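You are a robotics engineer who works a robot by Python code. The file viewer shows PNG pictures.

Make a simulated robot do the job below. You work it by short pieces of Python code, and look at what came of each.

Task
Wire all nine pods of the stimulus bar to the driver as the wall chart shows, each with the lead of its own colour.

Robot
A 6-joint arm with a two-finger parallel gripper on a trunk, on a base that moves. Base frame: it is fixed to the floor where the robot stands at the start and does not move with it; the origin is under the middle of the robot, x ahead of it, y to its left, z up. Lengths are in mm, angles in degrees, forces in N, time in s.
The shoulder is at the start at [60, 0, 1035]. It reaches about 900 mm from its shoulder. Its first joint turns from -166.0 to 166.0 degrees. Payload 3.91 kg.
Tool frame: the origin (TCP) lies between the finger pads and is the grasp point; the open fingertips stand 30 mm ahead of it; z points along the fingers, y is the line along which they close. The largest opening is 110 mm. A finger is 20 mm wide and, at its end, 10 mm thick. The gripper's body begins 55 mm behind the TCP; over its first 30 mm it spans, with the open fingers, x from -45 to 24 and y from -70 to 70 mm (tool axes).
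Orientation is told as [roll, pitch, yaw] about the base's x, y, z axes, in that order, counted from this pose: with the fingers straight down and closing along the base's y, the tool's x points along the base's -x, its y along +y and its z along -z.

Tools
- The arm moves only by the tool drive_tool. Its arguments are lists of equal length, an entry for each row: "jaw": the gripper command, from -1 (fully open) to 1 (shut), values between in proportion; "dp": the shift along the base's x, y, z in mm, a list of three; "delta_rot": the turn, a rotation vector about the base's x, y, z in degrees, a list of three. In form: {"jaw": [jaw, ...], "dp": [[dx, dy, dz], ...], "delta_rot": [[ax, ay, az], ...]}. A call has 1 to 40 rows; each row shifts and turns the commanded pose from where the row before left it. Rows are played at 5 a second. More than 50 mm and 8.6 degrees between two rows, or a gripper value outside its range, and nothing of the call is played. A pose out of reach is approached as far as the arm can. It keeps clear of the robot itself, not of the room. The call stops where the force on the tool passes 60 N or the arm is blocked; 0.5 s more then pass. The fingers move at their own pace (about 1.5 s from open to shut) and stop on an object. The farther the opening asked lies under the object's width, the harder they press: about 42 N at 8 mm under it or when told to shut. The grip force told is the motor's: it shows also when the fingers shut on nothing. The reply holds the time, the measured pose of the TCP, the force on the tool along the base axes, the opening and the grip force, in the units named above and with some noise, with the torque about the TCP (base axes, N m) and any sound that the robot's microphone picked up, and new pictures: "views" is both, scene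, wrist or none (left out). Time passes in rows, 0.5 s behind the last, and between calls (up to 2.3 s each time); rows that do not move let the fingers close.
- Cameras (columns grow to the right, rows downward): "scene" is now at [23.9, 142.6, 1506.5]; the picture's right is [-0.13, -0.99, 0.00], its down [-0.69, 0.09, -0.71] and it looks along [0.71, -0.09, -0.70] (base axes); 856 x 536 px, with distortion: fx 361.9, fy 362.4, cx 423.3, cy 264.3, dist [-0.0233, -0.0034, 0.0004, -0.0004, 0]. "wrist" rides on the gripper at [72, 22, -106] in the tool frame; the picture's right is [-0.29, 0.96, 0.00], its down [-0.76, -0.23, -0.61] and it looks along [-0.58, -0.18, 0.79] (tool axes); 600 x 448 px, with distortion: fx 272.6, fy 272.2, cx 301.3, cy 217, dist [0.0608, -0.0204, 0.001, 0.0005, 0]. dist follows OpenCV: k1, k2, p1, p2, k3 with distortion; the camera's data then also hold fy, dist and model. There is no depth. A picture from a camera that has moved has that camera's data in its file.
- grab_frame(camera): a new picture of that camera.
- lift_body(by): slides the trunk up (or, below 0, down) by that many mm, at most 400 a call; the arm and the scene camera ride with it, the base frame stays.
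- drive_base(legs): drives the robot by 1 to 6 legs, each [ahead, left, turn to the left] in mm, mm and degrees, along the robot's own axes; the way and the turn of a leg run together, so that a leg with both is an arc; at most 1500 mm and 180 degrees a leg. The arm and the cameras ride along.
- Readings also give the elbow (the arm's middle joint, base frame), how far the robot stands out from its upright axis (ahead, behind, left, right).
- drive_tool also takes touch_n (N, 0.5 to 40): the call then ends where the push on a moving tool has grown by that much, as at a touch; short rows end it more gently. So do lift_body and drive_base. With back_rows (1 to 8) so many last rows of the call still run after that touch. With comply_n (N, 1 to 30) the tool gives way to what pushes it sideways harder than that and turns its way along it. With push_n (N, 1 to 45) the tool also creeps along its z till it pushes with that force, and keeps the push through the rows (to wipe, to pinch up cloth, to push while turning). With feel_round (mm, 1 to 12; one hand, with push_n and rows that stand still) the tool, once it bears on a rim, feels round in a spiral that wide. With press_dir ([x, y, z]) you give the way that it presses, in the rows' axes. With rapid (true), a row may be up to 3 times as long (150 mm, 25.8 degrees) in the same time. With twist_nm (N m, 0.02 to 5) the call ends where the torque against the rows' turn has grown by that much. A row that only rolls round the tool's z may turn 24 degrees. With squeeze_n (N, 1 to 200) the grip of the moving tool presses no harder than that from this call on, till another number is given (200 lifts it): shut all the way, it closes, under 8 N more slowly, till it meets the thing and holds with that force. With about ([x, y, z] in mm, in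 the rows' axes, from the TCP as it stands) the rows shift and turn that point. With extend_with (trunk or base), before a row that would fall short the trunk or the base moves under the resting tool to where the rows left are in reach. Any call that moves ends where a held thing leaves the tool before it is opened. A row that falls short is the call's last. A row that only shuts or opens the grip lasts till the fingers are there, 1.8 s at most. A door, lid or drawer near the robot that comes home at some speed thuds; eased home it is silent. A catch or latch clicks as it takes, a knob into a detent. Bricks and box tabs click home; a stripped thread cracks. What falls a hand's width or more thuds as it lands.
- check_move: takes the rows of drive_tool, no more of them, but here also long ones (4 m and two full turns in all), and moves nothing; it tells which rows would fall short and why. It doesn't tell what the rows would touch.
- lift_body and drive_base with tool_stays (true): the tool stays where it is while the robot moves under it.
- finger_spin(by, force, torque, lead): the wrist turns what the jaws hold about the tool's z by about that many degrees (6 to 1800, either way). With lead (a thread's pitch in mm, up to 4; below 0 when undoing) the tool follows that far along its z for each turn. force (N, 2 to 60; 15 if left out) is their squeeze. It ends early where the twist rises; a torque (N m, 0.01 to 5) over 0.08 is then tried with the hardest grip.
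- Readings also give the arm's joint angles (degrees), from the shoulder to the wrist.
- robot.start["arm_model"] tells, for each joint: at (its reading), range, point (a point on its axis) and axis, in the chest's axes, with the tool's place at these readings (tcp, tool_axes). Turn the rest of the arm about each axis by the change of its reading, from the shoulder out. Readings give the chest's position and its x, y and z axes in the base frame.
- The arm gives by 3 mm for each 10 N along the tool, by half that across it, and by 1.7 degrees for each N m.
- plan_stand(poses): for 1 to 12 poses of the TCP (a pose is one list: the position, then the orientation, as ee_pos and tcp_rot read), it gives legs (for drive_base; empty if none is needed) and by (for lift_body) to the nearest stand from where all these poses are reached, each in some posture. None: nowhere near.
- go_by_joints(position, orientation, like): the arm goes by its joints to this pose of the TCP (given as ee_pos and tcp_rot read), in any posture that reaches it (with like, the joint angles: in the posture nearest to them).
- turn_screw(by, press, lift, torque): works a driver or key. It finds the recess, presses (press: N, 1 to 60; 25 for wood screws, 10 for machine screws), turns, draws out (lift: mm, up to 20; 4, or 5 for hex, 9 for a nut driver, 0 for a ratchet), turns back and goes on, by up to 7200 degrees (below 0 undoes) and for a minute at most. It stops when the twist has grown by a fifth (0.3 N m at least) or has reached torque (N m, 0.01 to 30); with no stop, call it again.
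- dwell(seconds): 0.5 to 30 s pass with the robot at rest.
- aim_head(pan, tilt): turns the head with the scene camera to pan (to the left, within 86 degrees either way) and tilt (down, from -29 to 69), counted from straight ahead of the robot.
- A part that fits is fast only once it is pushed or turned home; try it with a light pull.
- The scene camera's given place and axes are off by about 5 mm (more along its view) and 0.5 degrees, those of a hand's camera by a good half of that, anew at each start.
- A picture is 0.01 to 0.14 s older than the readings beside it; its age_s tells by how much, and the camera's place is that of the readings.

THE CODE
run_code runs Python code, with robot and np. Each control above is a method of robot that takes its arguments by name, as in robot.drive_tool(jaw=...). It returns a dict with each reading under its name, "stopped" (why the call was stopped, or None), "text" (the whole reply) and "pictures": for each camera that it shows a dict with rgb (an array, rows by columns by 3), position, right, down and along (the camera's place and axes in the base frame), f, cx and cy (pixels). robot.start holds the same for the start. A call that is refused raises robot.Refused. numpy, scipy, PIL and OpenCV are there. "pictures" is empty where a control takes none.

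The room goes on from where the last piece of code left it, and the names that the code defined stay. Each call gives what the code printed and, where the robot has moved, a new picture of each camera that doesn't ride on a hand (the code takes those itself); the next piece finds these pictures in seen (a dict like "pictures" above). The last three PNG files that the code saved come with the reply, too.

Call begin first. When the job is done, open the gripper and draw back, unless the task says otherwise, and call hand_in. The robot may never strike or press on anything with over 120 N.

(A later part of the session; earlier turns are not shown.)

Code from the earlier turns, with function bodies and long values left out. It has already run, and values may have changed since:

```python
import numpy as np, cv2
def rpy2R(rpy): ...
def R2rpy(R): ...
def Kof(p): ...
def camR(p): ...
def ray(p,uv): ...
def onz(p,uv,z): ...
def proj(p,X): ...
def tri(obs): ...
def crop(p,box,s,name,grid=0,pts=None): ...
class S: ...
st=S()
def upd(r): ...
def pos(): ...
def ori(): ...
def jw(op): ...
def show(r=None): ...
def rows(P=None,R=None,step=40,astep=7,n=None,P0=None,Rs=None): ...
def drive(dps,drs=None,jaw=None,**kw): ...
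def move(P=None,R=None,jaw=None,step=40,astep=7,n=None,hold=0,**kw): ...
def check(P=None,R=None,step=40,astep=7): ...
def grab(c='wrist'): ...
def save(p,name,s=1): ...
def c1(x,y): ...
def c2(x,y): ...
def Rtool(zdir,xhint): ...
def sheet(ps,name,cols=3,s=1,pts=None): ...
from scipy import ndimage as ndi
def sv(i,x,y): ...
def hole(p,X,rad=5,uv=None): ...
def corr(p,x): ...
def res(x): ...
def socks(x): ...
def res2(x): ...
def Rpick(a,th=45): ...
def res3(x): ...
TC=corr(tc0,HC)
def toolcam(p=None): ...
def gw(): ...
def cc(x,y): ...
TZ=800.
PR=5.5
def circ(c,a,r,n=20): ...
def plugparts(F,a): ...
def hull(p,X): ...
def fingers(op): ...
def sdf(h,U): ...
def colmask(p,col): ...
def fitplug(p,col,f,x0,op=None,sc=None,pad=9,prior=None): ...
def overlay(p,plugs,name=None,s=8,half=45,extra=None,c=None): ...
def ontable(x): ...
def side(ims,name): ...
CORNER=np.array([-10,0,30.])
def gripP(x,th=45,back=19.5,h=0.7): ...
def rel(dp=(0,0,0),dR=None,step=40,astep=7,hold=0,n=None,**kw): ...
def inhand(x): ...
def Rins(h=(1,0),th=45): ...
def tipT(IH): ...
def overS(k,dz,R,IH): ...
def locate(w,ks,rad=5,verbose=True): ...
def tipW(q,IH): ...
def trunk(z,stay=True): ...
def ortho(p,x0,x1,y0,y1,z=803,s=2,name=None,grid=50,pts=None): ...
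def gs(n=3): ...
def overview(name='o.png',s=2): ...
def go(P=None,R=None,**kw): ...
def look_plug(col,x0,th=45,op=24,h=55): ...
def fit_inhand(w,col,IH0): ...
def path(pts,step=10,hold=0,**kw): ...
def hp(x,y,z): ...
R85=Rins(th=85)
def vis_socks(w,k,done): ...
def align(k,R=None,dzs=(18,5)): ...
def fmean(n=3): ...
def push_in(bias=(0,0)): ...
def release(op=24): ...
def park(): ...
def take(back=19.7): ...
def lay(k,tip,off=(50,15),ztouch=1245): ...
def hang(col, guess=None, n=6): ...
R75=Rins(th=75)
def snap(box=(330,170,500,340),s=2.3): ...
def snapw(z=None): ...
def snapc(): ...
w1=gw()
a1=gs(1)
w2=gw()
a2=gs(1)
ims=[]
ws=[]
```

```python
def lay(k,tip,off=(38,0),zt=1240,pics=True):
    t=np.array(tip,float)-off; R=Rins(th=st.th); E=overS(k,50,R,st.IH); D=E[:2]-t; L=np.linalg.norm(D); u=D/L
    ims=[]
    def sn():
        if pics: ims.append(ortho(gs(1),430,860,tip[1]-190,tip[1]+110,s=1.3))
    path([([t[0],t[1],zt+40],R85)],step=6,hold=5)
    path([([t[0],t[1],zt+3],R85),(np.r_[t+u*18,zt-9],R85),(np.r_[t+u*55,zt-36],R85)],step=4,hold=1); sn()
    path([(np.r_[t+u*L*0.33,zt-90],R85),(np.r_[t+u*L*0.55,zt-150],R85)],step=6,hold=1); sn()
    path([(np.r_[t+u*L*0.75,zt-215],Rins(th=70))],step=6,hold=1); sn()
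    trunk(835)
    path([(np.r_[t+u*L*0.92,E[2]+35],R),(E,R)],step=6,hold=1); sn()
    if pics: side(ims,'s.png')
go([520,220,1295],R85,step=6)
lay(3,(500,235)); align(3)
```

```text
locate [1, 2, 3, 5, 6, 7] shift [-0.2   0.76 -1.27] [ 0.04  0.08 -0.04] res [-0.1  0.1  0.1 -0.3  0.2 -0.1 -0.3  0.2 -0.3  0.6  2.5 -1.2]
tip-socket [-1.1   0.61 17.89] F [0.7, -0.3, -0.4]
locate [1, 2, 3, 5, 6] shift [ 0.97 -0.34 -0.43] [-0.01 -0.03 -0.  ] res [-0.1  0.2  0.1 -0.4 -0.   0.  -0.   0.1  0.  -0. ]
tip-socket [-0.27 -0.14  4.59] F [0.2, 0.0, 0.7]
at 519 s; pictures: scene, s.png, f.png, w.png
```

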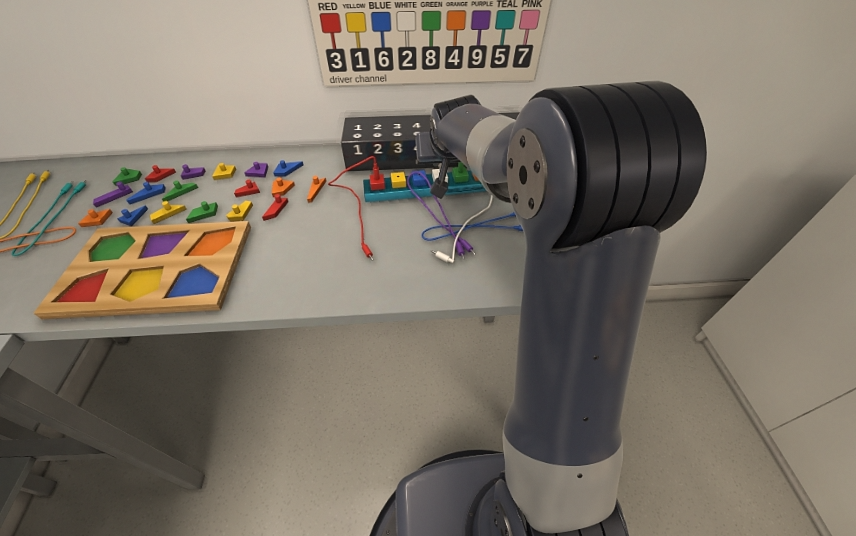

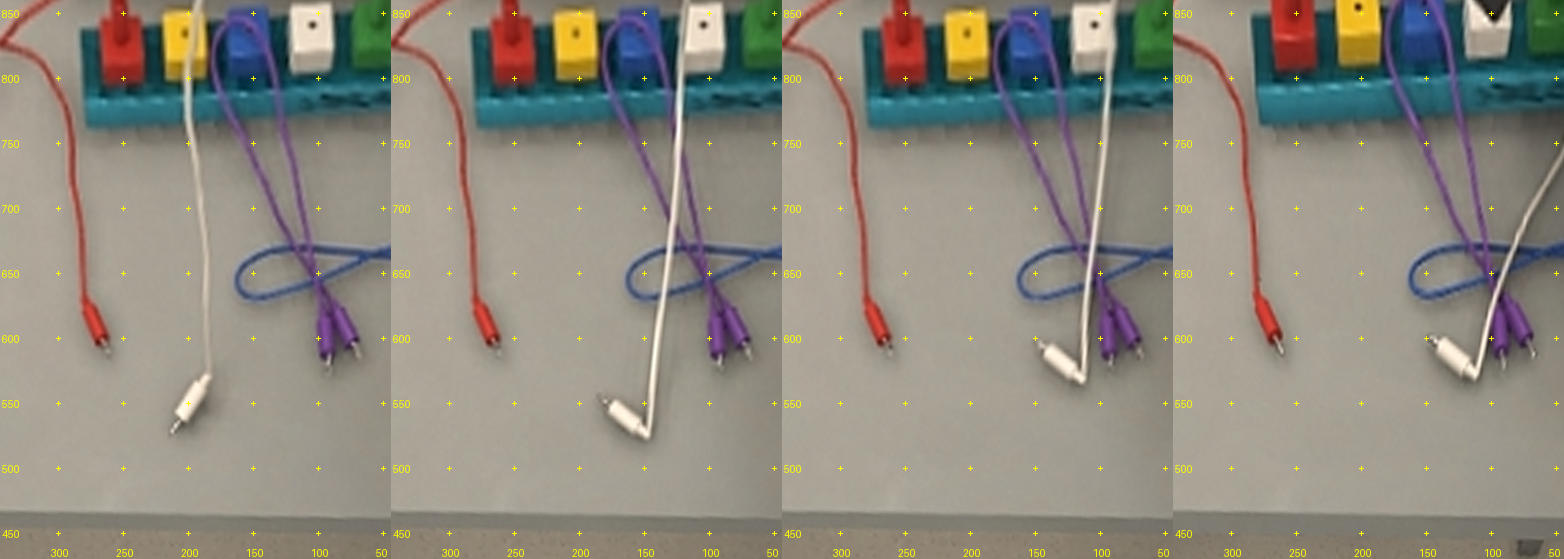

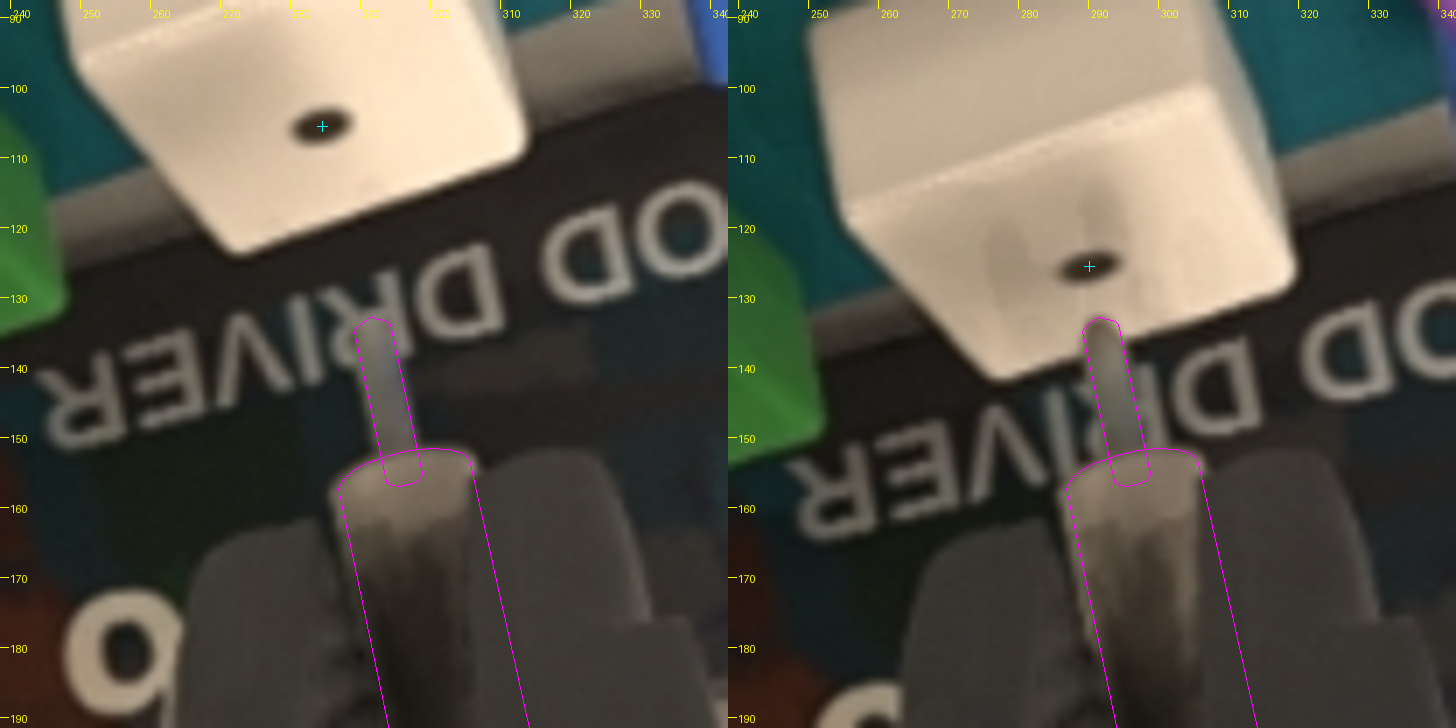

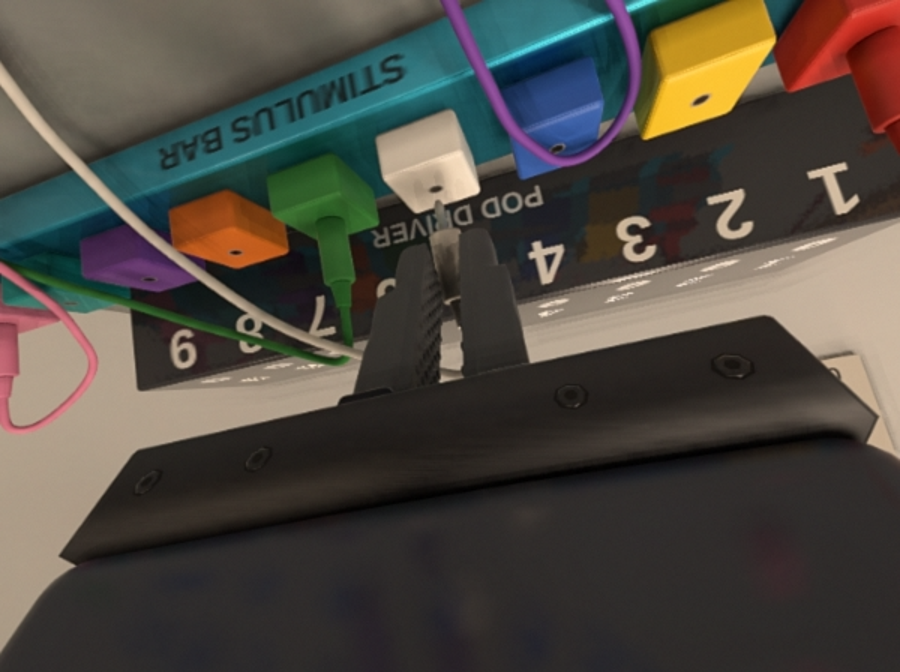

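```python
ok=push_in(bias=(0.5,0)); print(ok)
if ok:
    release(); rel([-50,0,70],step=15,hold=2); save(gw(),'w.png',1.5); park(); ov=overview()
```

```text
cmd -4 z -2.9 [-0.73 -0.33  0.74]
 cmd -6 z -5.3 [ 0.95 -1.47  1.82]
 cmd -9 z -6.0 [-1.09  0.21  2.81]
 cmd -12 z -8.6 [-1.23 -0.25  4.59]
 cmd -15 z -10.7 [1.32 0.   7.45]
 cmd -18 z -11.2 [-1.17  0.29 10.85]
 cmd -21 z -13.8 [-1.19  0.29  8.87]
 cmd -23 z -14.0 [-1.23 -0.26 13.74]
 cmd -25 z -14.0 [-1.6  -2.16 16.57]
locate [1, 2, 5, 6] shift [-0.46  0.7  -0.16] [-0.01 -0.08 -0.01] res [-0.1  0.2  0.3 -0.5 -0.   0.1 -0.   0. ]
pressed tip [  0.71  -0.01 -14.4 ]
True
  pull -16.5 -13.7 [-0.37 -1.93  3.71]
  pull -15.5 -13.7 [ 1.12 -1.91  2.03]
  pull -14.5 -13.5 [-1.12 -2.19 -0.36]
  pull -13.5 -15.3 [ 0.34 -1.85 -3.1 ]
held True reseated with [-0.03 -1.81  3.57]
at 555 s; pictures: scene, g.png, w.png, o.png
```

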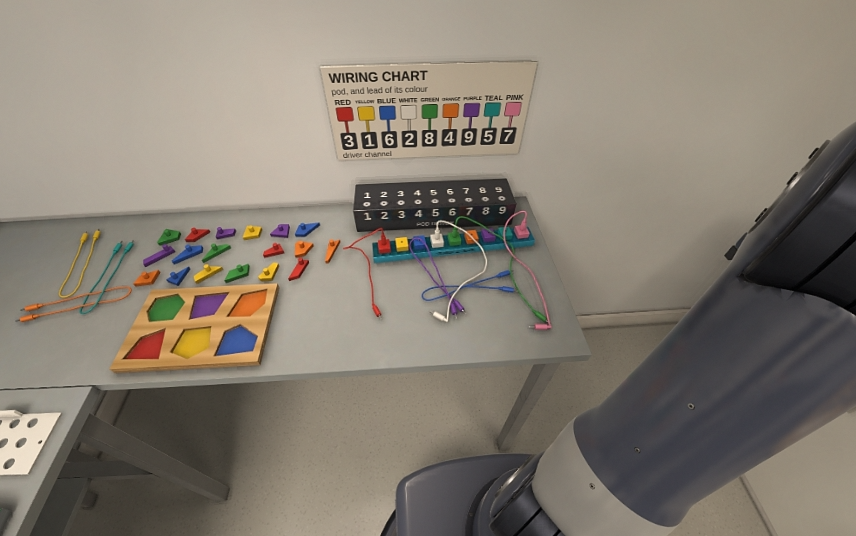

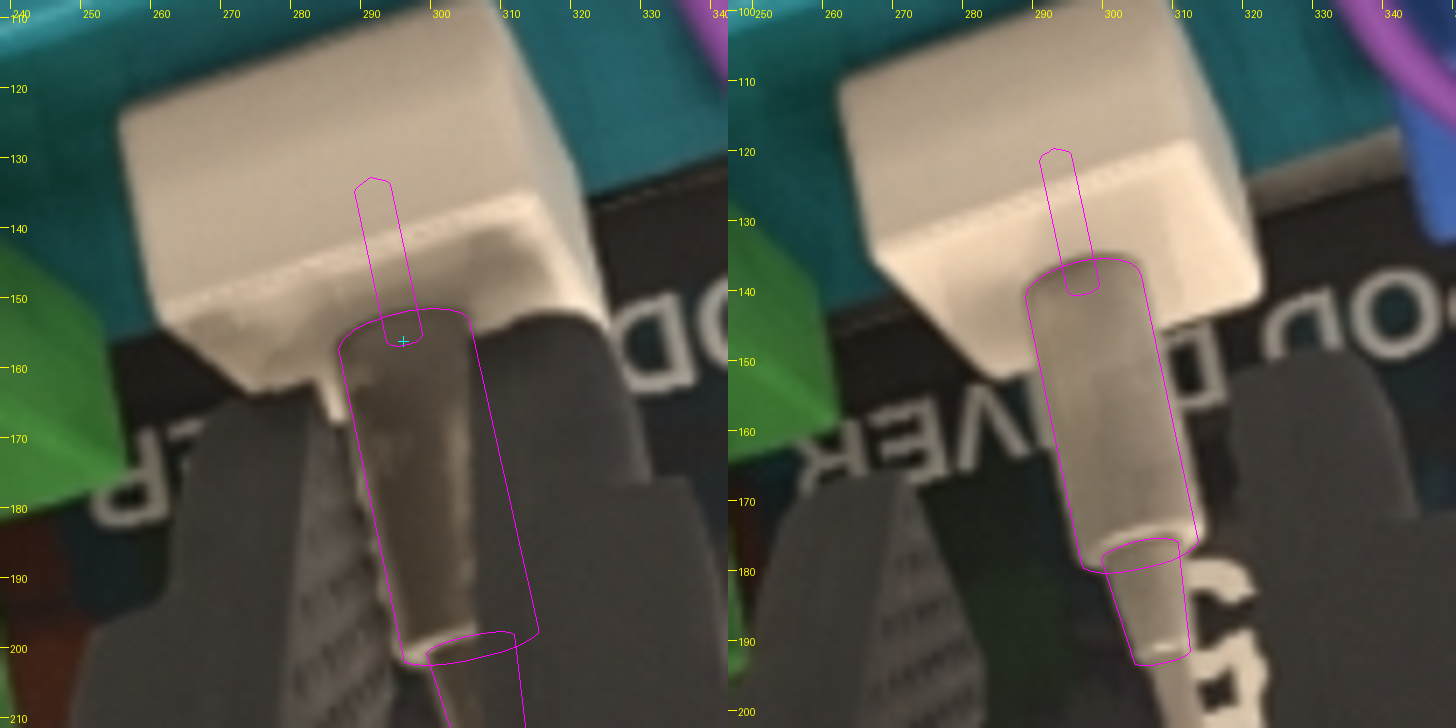

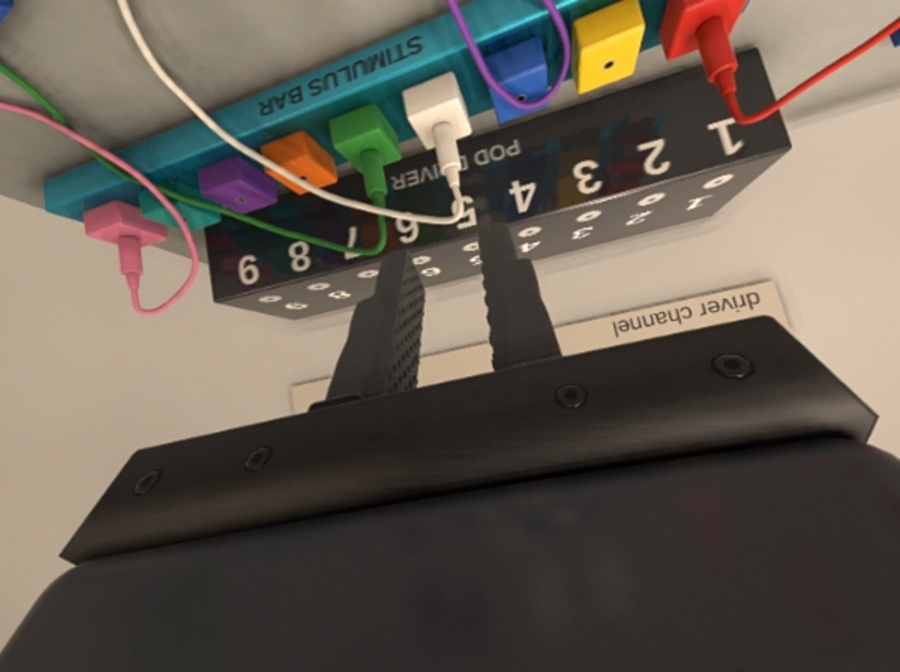

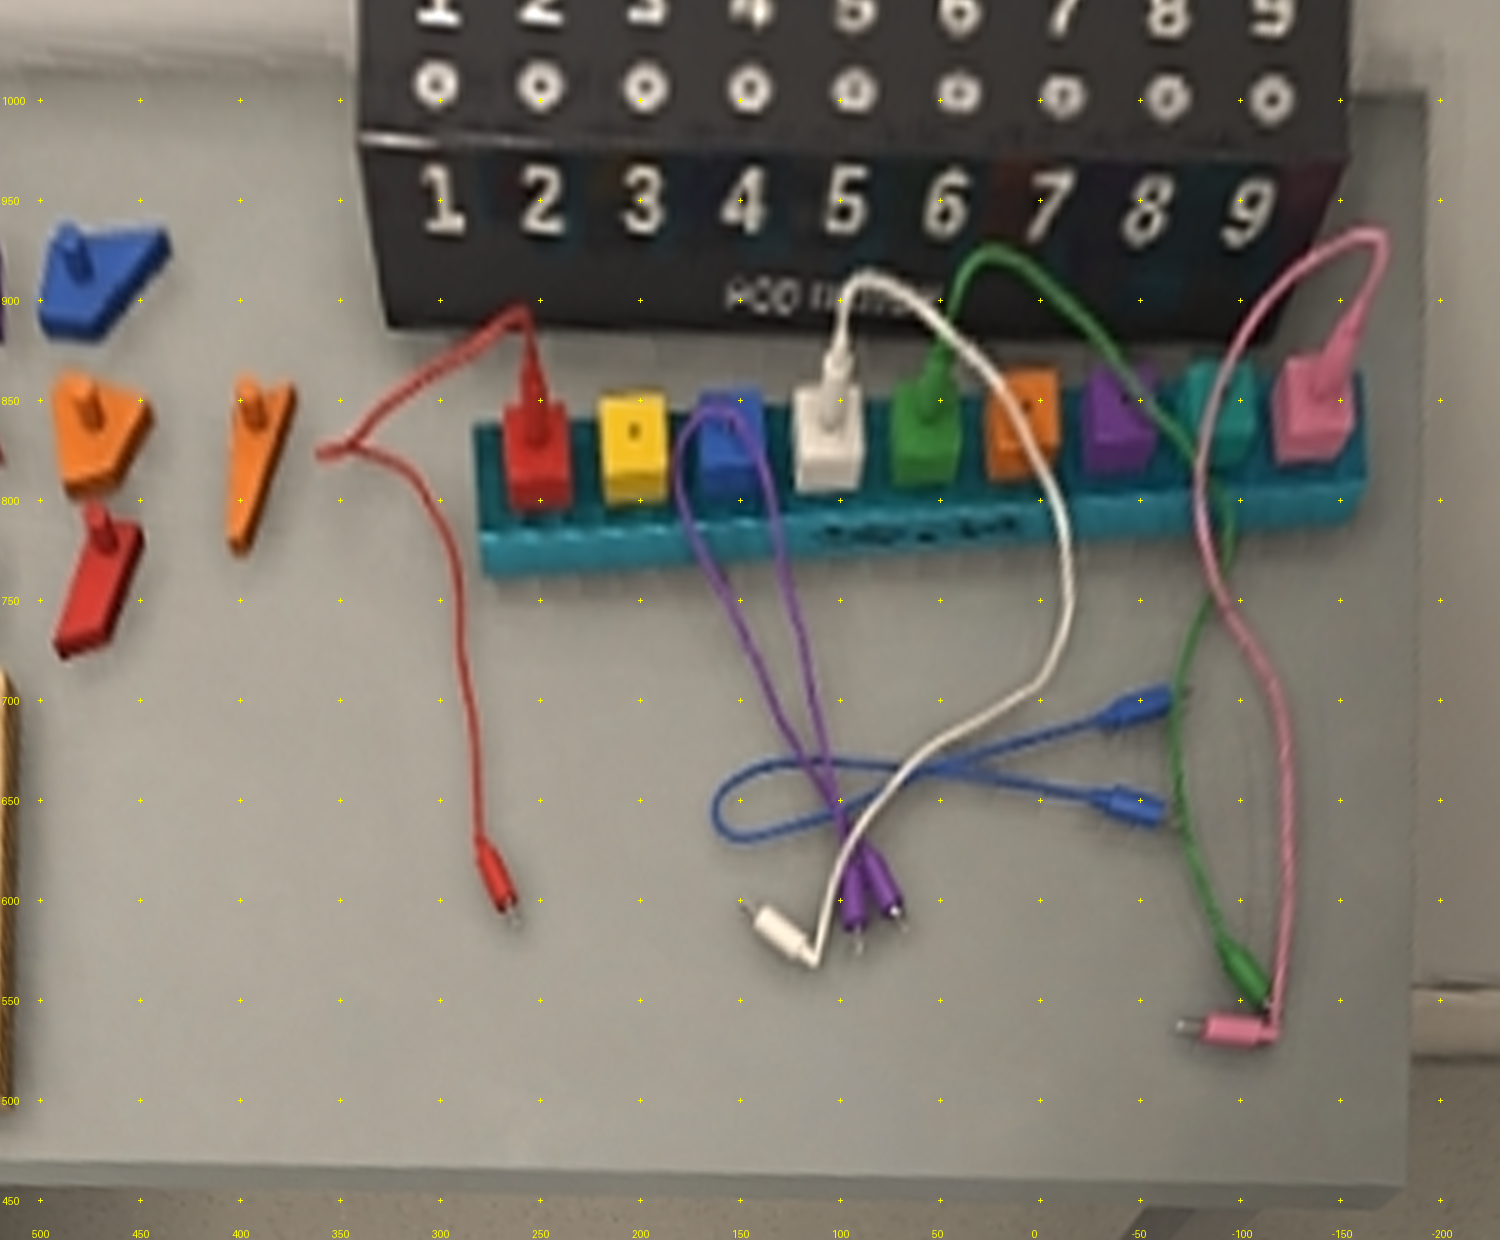

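```python
def approach(x0,h=110,th=45,op=50):
    # turn in two stages: yaw with a nearly upright hand, then tilt
    P,R=gripP(x0,th); a=ontable(x0)[1]
    Rv=Rpick(a,12); Pm=P+[0,0,170]; Pm[0]=max(Pm[0],560)
    yaw0=R2rpy(ori())[2]; yaw1=(x0[2]-180+180)%360-180
    pts=[]
    if abs(yaw1-yaw0)>100:
        ym=(yaw0+yaw1)/2; pts.append(((pos()+Pm)/2,rpy2R([0,0,ym])))
    pts+=[(Pm,Rv),(P+[0,0,h],R)]
    st.jaw=jw(op); path(pts,step=25); show()
x0=[593,140,50]
trunk(900)
approach(x0); w=gw(); save(w,'w.png',2)
```

```text
t 564.9 pos [569.2, 114.1, 936.9] rot [-0.2, 45.2, -130.7] F [-0.3, -0.4, 0.2] T [0.02, -0.01, 0.01] op 50.7 gf 0.0 stop None q [10.4, 10.9, 0.0, 106.9, 53.4, 50.0, 88.6] []
at 565 s; pictures: scene, w.png
```

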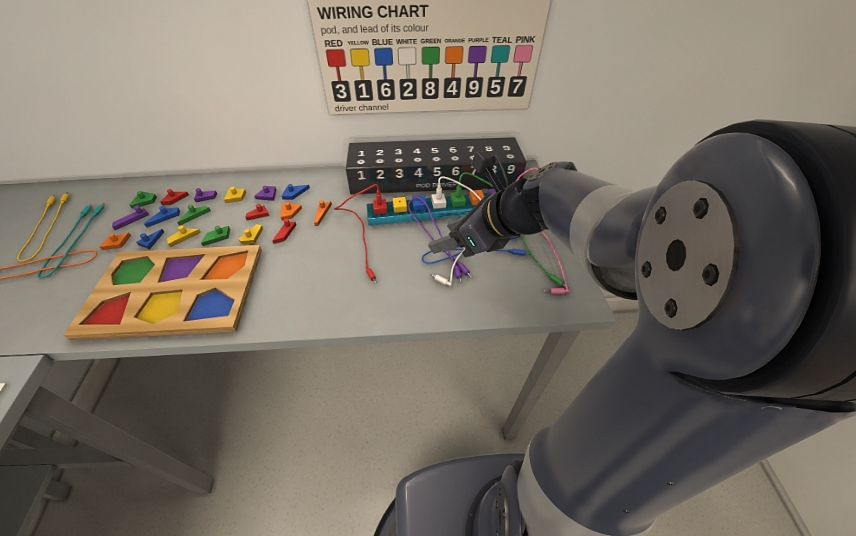

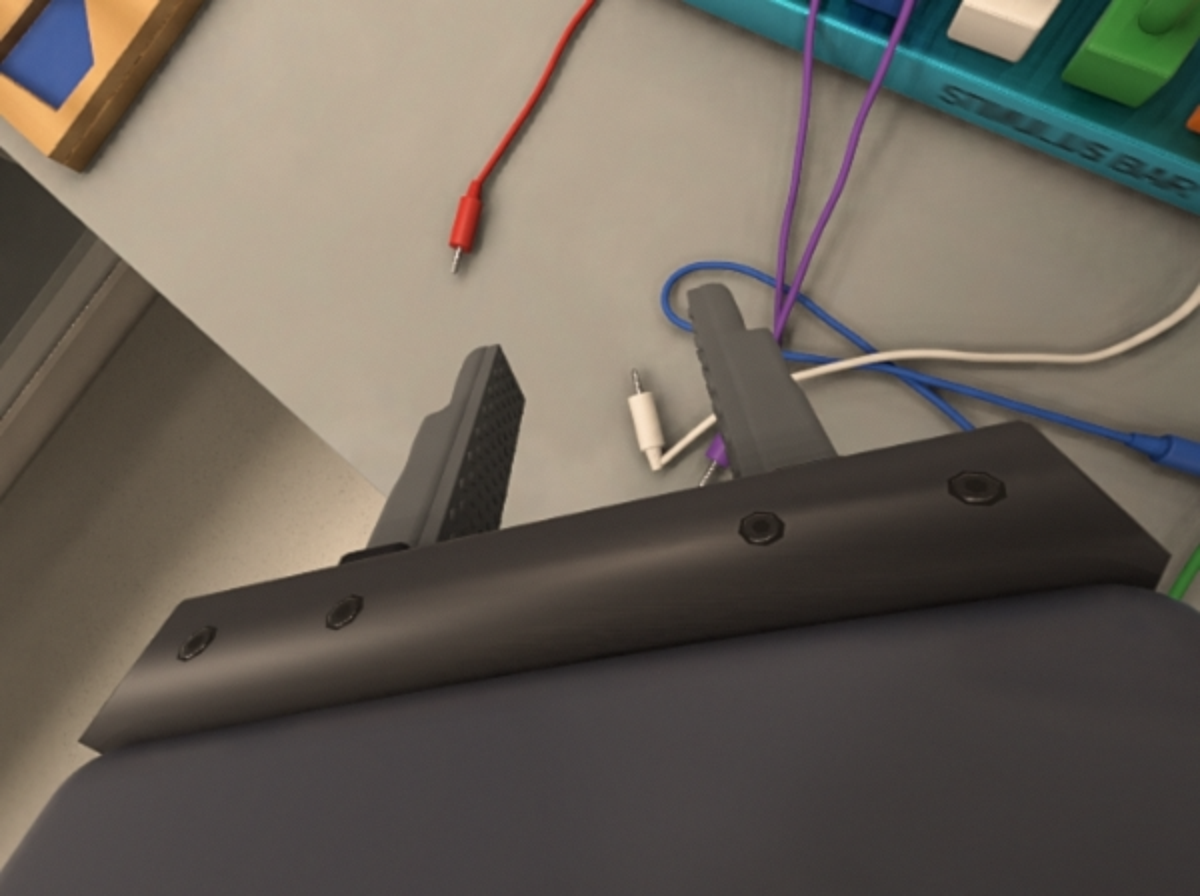

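```python
def slide_by_edge(w,th=45,lo=11,hi=25):
    im=w['rgb'].astype(np.float32); best=[]
    for s in np.arange(lo,hi,0.1):
        F,a=inhand([s,5.4,th-45,0.1]); n=np.array([a[2],0,-a[0]]); ys=np.array([-4.3,-3.7,-3.1,3.1,3.7,4.3])
        X=np.array([F+np.array([0,y,0])+n*np.sqrt(PR**2-y*y) for y in ys]); U0=proj(TC,X+0.7*a);U1=proj(TC,X-0.7*a)
        g=lambda U: np.stack([ndi.map_coordinates(im[...,c],[U[:,1],U[:,0]],order=1) for c in range(3)],1)
        best.append((np.linalg.norm(g(U0)-g(U1),axis=1).mean(),s))
    return max(best)[1]
def take(back=20.0,lift=25):
    col,x,w,th=st.plug
    P,R=gripP(x,th,back=back,h=0); d=P-w['tcp_c']
    rel([d[0],d[1],d[2]+8],R@w['R_c'].T,step=8,hold=2)
    r=rel([0,0,-14],step=1,touch_n=2.5)
    drive([[0,0,0]]*3); F0=st.r['mean force']
    if F0[2]>1.5: drive([[0,0,0.6*(F0[2]-0.5)]]+[[0,0,0]]*2)
    w1=gw(); hh=(w1['tcp_c']+w1['R_c']@CORNER)[2]-TZ; h2=(pos()+ori()@CORNER)[2]-TZ
    print('touch',bool(r['stopped']),F0,'corner height',round(hh,1),round(h2,1))
    if (hh+h2)/2>2.2:
        overlay(toolcam(w1),[inhand([back,5.4,th-45])],'g.png',s=8,half=55,c=(298,170)); raise RuntimeError('fingers rest on something')
    drive([[0,0,0]]*3,jaw=1); w2=gw(); print('opening',st.r['opening'],st.r['force'])
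    rel([0,0,lift],step=8,hold=2); w3=gw()
    IH=[slide_by_edge(w3,th,back-4,back+4),5.4,th-45,0.1]; print('in hand',np.round(IH,2),'op',st.r['opening'])
    st.IH=IH; st.col=col; st.th=th; st.w_held=w3
    side([overlay(toolcam(g),[inhand(IH)],s=6,half=48,c=(298,170)) for g in (w1,w2,w3)],'g.png')
    if not 9<st.r['opening']<11.5: raise RuntimeError('odd opening')
print(slide_by_edge(st.w_held))
print(onz(w,(321,196.5),805.5),onz(w,(328,234),805.5))
look_plug('white',[589,138,50],op=20); take(back=15)
```

```text
18.89999999999997
[587.19 138.5  805.5 ] [562.53 111.62 805.5 ]
far fit [584.98 140.23  52.05] 0.8443928191640582
near fit [586.06 139.16  51.37] 0.9673463798264105
STOPPED stopped in row 10: the force on the tool changed by as much as was asked; the commanded pose now lies on the row's line, as far along as the tool got
touch True [-0.55, -0.41, 1.27] corner height -2.0 1.0
opening 10.1 [-0.6, 0.8, 1.5]
in hand [16.3  5.4  0.   0.1] op 10.0
at 574 s; pictures: scene, f.png, g.png
```

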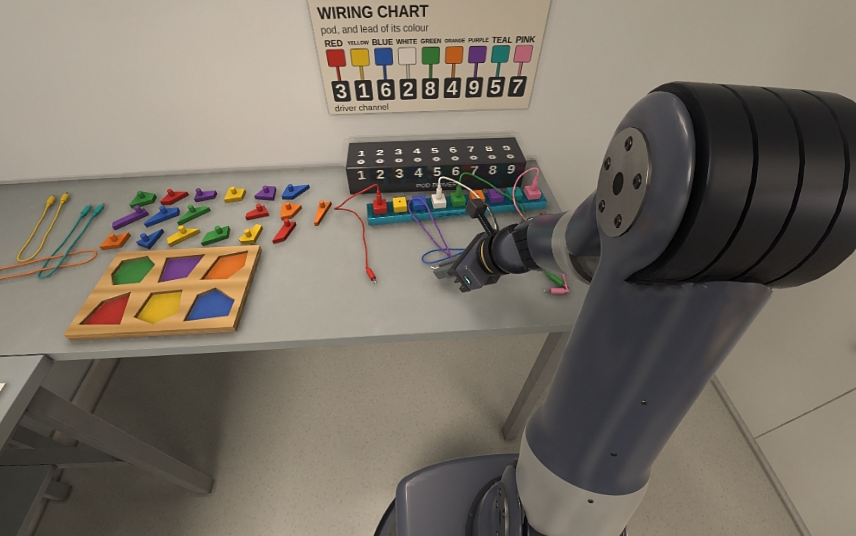

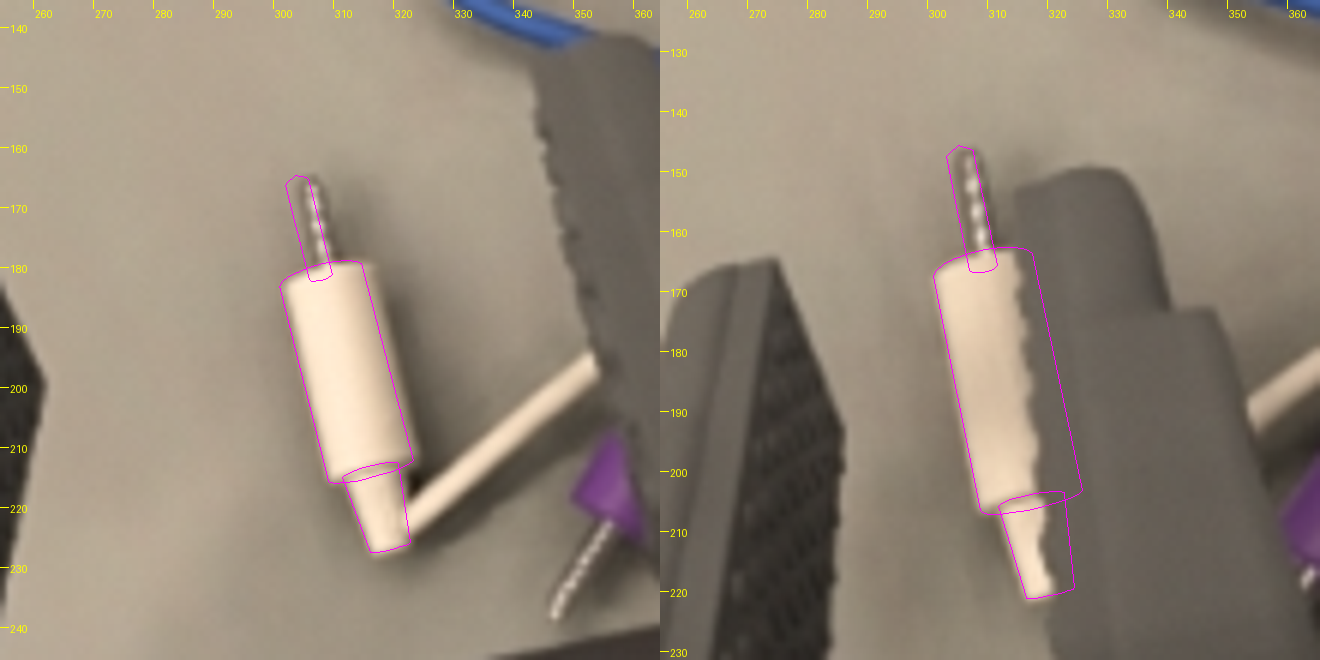

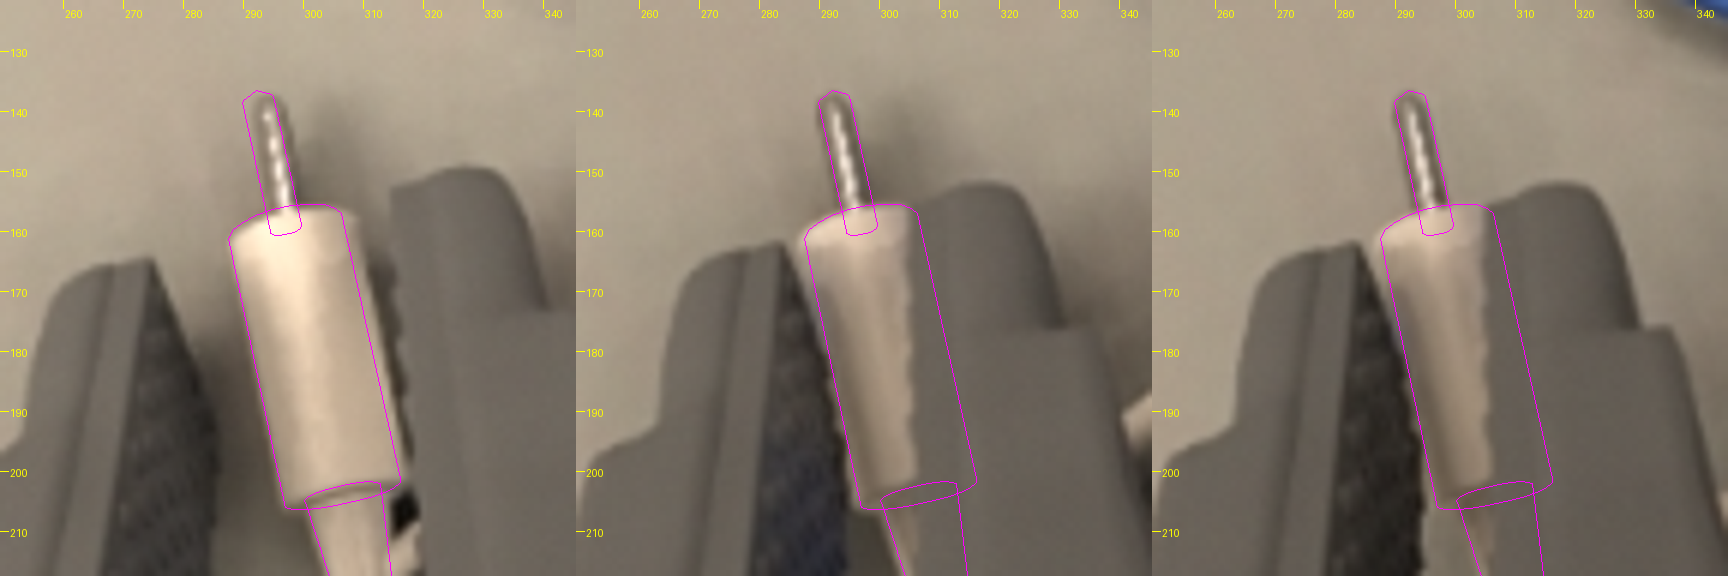

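```python
def setdown(x,via=None,zc=990,op=24):
    P,R=gripP(x,st.th,back=st.IH[0],h=0)
    pts=[(np.r_[pos()[:2],pos()[2]+50],ori())]
    if via is not None: pts.append(via)
    pts+=[(np.r_[P[:2],min(zc,930)],R),(P+[0,0,12],R)]
    path(pts,step=12,hold=2)
    r=rel([0,0,-17],step=1.5,touch_n=2.5); print('set',bool(r['stopped']),pos()-P)
    drive([[0,0,0]]*3,jaw=jw(op)); rel([0,0,60],step=12,hold=2)
    w=gw(); overlay(w,[ontable(x)],'g.png',s=6,half=60)
setdown([585,385,145],via=([590,200,1000],Rpick([np.cos(np.radians(110)),np.sin(np.radians(110))])))
park(); ov=overview()
```

```text
STOPPED stopped in row 10: the force on the tool changed by as much as was asked; the commanded pose now lies on the row's line, as far along as the tool got
set True [ 0.16  0.06 -0.08]
at 599 s; pictures: scene, g.png, o.png
```

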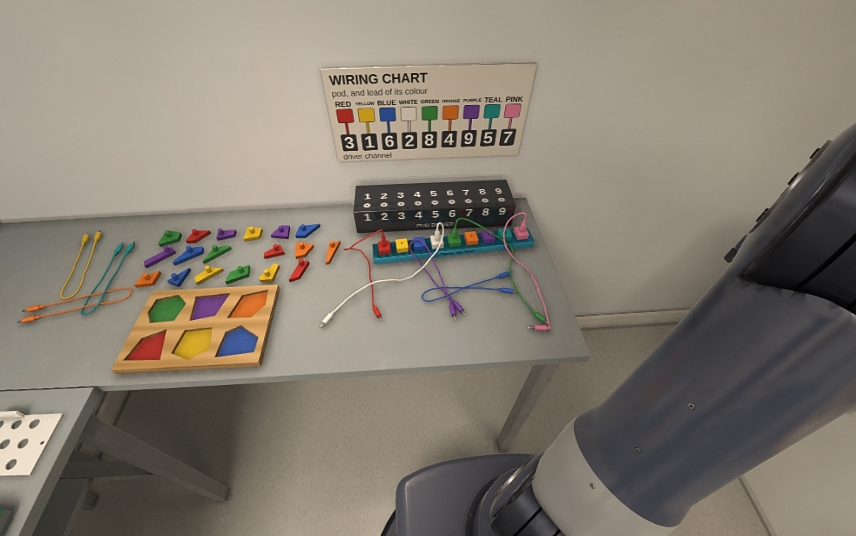

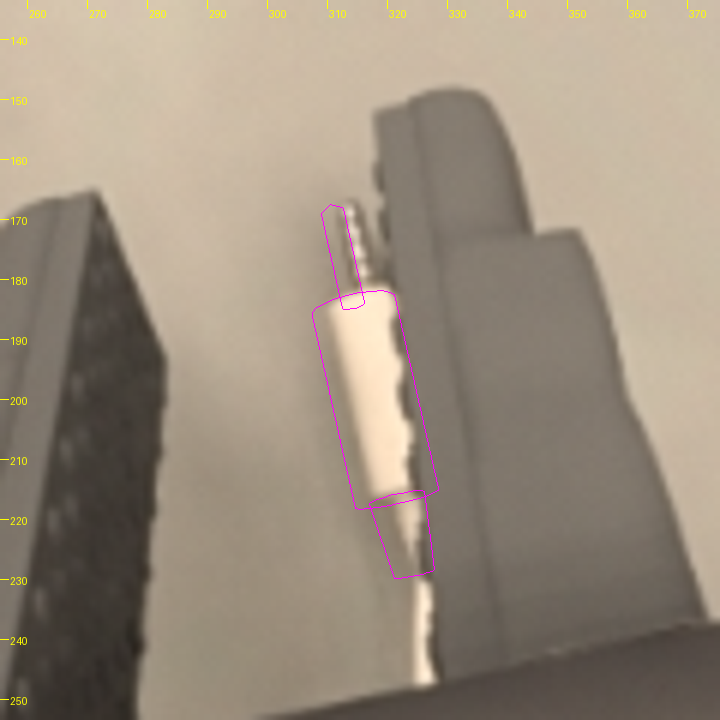

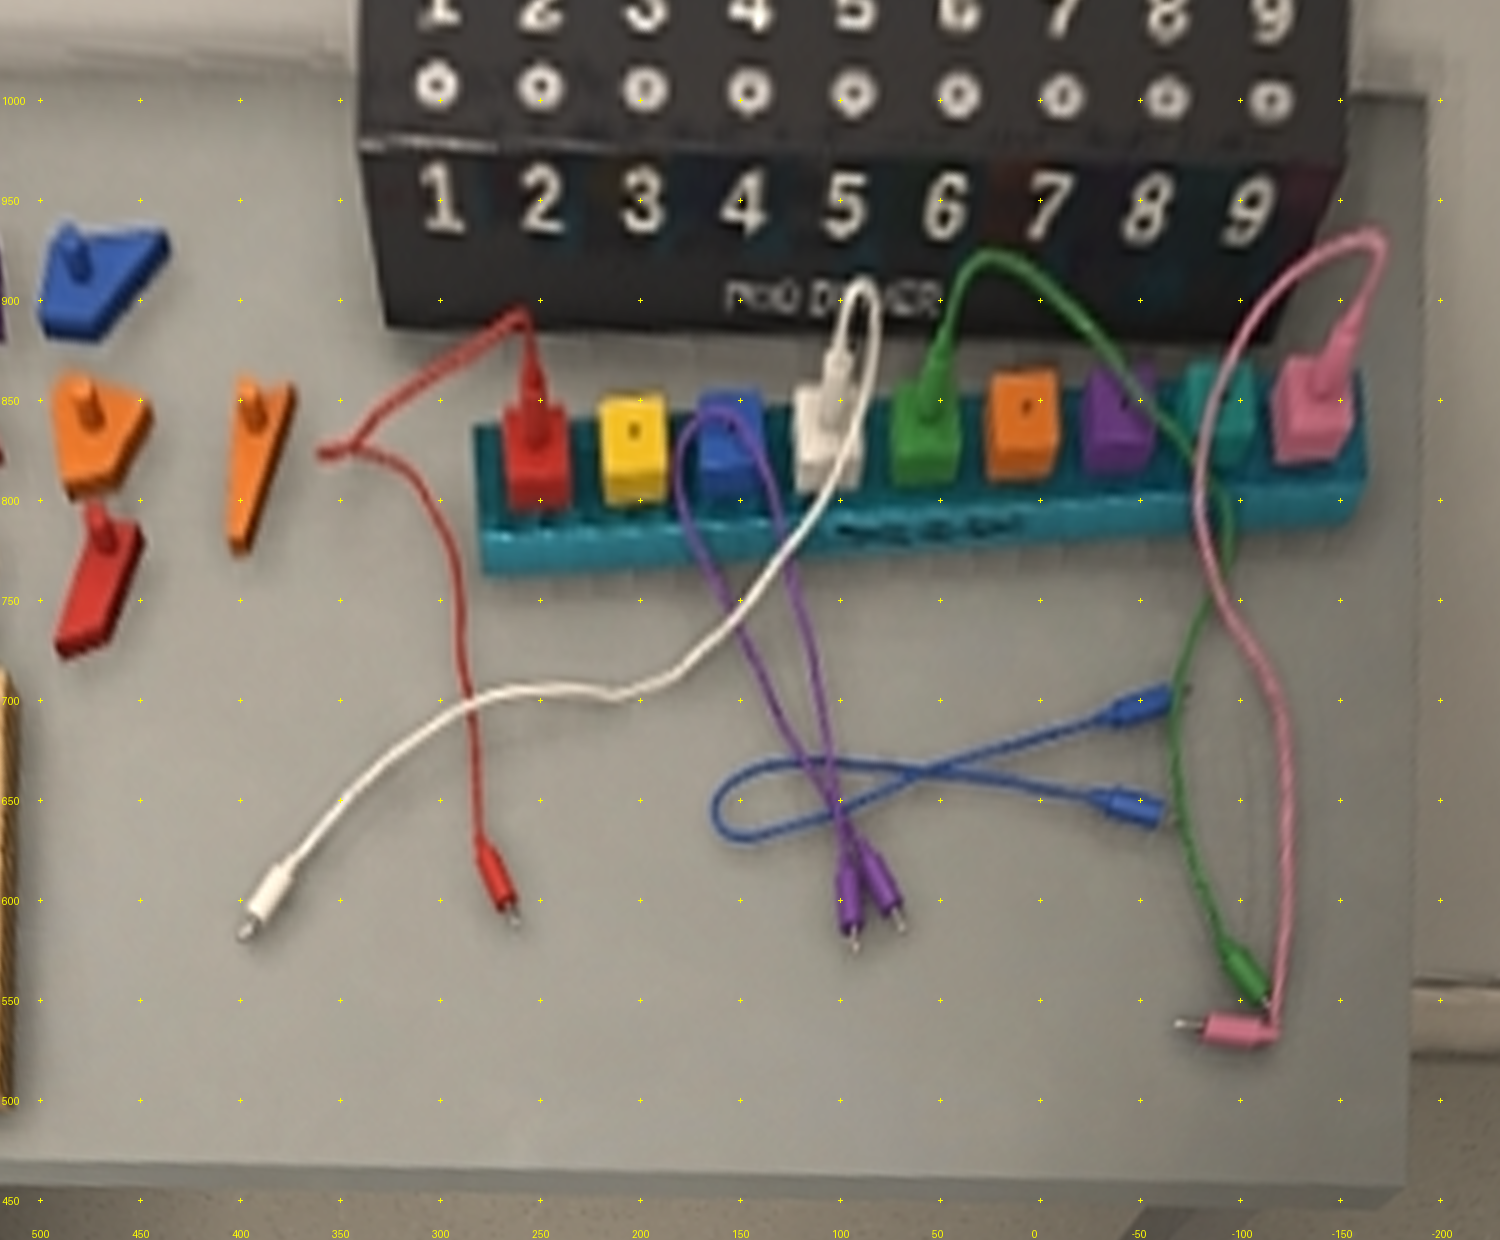

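```python
go([560,30,1020],Rpick([-1,0],20),jaw=-1)
go([655,75,880],Rpick([-1,0],30),hold=3); w=gw(); ortho(w,560,700,20,180,z=805,s=7,grid=10,name='f.png')
xa,qa=fitplug(w,'purple',ontable,[585,92,182]); xb,qb=fitplug(w,'purple',ontable,[593,73,205]); print(xa,qa,xb,qb)
overlay(w,[ontable(xa),ontable(xb)],'g.png',s=8,half=60)
```

```text
[580.41  92.71 185.39] 0.9881195882671648 [590.03  72.87 206.55] 0.9785737013738406
at 604 s; pictures: scene, f.png, g.png
```

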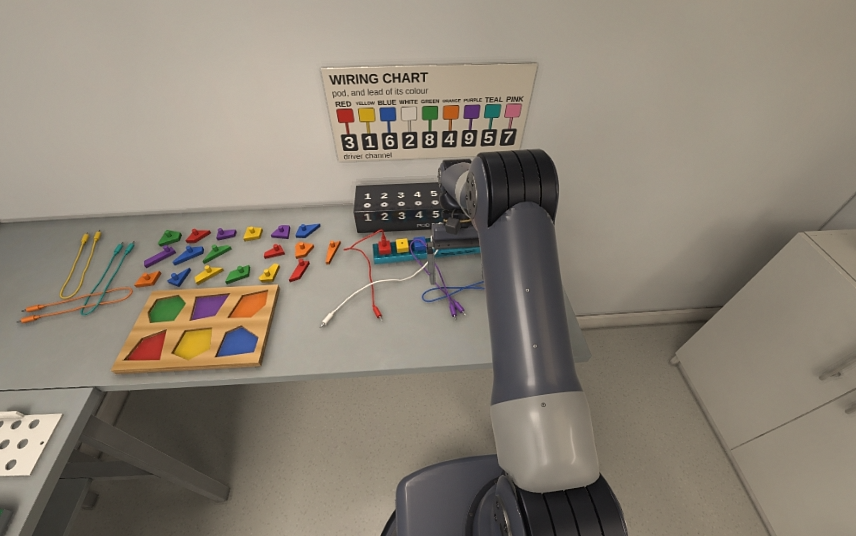

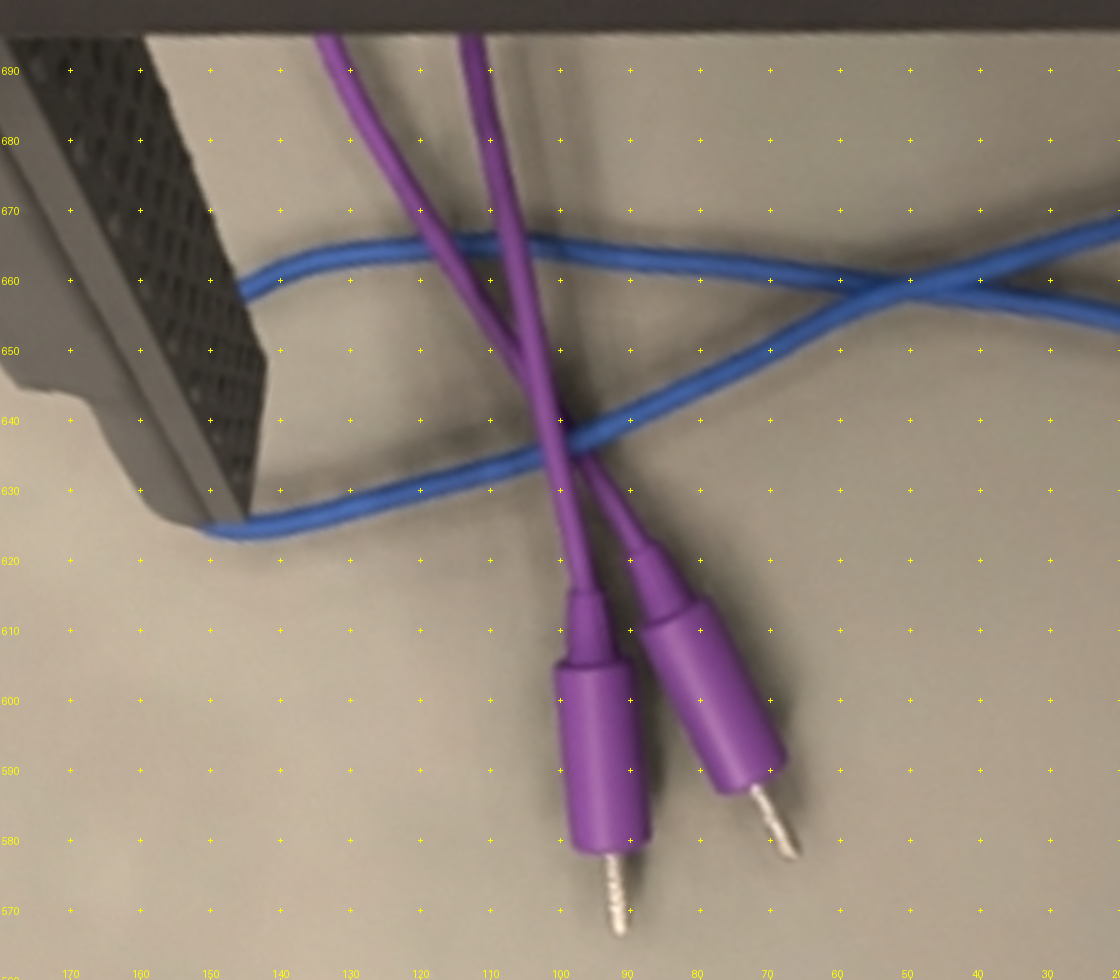

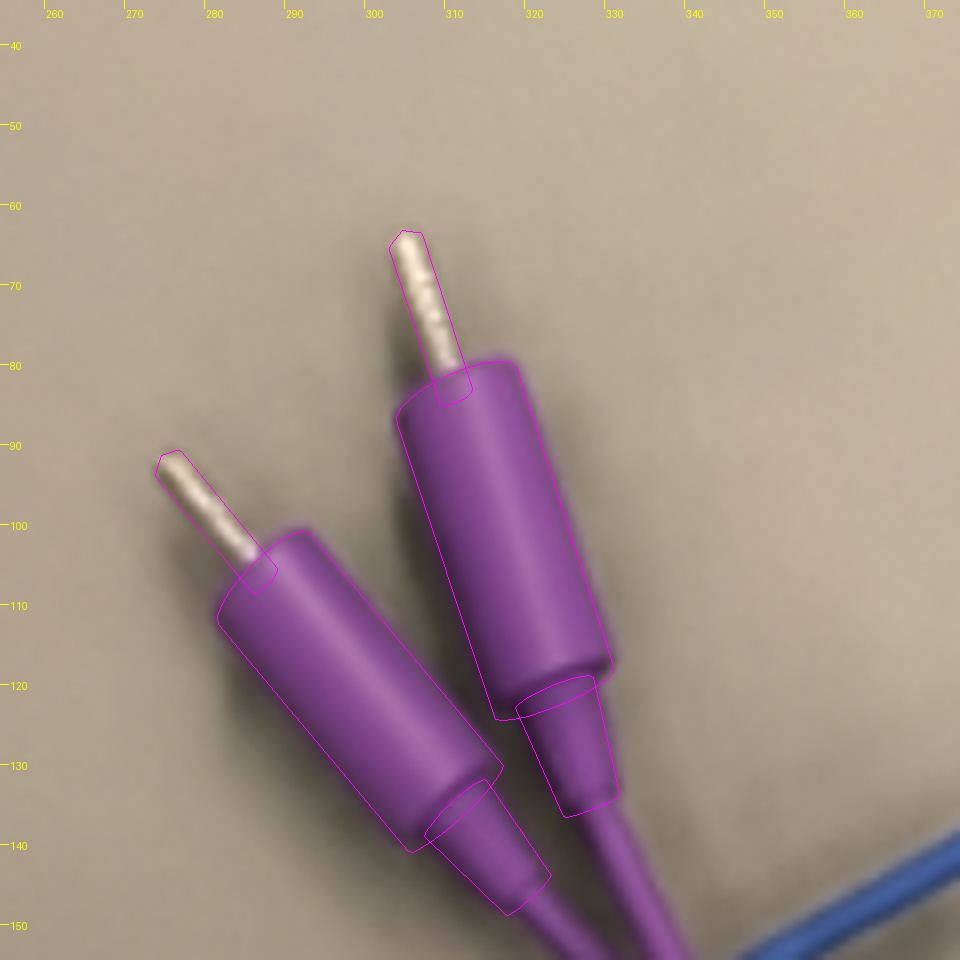

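```python
def pin_hover(col,x,op=13):
    F,a=ontable(x); R=Rpick(a,0); C=F+a*12.5
    go(np.r_[C[:2],900],R,jaw=jw(40)); go(np.r_[C[:2],858],R,jaw=jw(op),step=15,hold=3)
    return C,R
C,R=pin_hover('purple',xa); w=gw(); show(); print(w['tcp_c'],C)
d=np.r_[C[:2],838]-(w['tcp_c']+pos())/2; rel(d,step=6,hold=2); w=gw()
r=rel([0,0,-6.5],step=1,touch_n=2.5); show(); w2=gw()
side([overlay(w,[ontable(xa),ontable(xb)],s=7,half=50),overlay(w2,[ontable(xa),ontable(xb)],s=7,half=50)],'g.png')
```

```text
t 606.5 pos [567.6, 91.2, 858.8] rot [0.5, 0.1, 5.3] F [0.0, -0.2, -0.2] T [0.02, -0.01, 0.02] op 12.6 gf 0.1 stop None q [-4.1, 39.9, 0.0, 98.6, 0.6, 41.6, -1.6] []
[567.74  91.73 858.26] [567.96  91.54 805.5 ]
t 609.5 pos [567.4, 92.2, 830.8] rot [0.2, 0.0, 5.5] F [0.2, 0.7, -0.2] T [0.01, 0.01, 0.0] op 12.6 gf 0.1 stop None q [-4.2, 43.5, 0.0, 98.8, 0.6, 37.8, -1.7] []
at 610 s; pictures: scene, g.png
```

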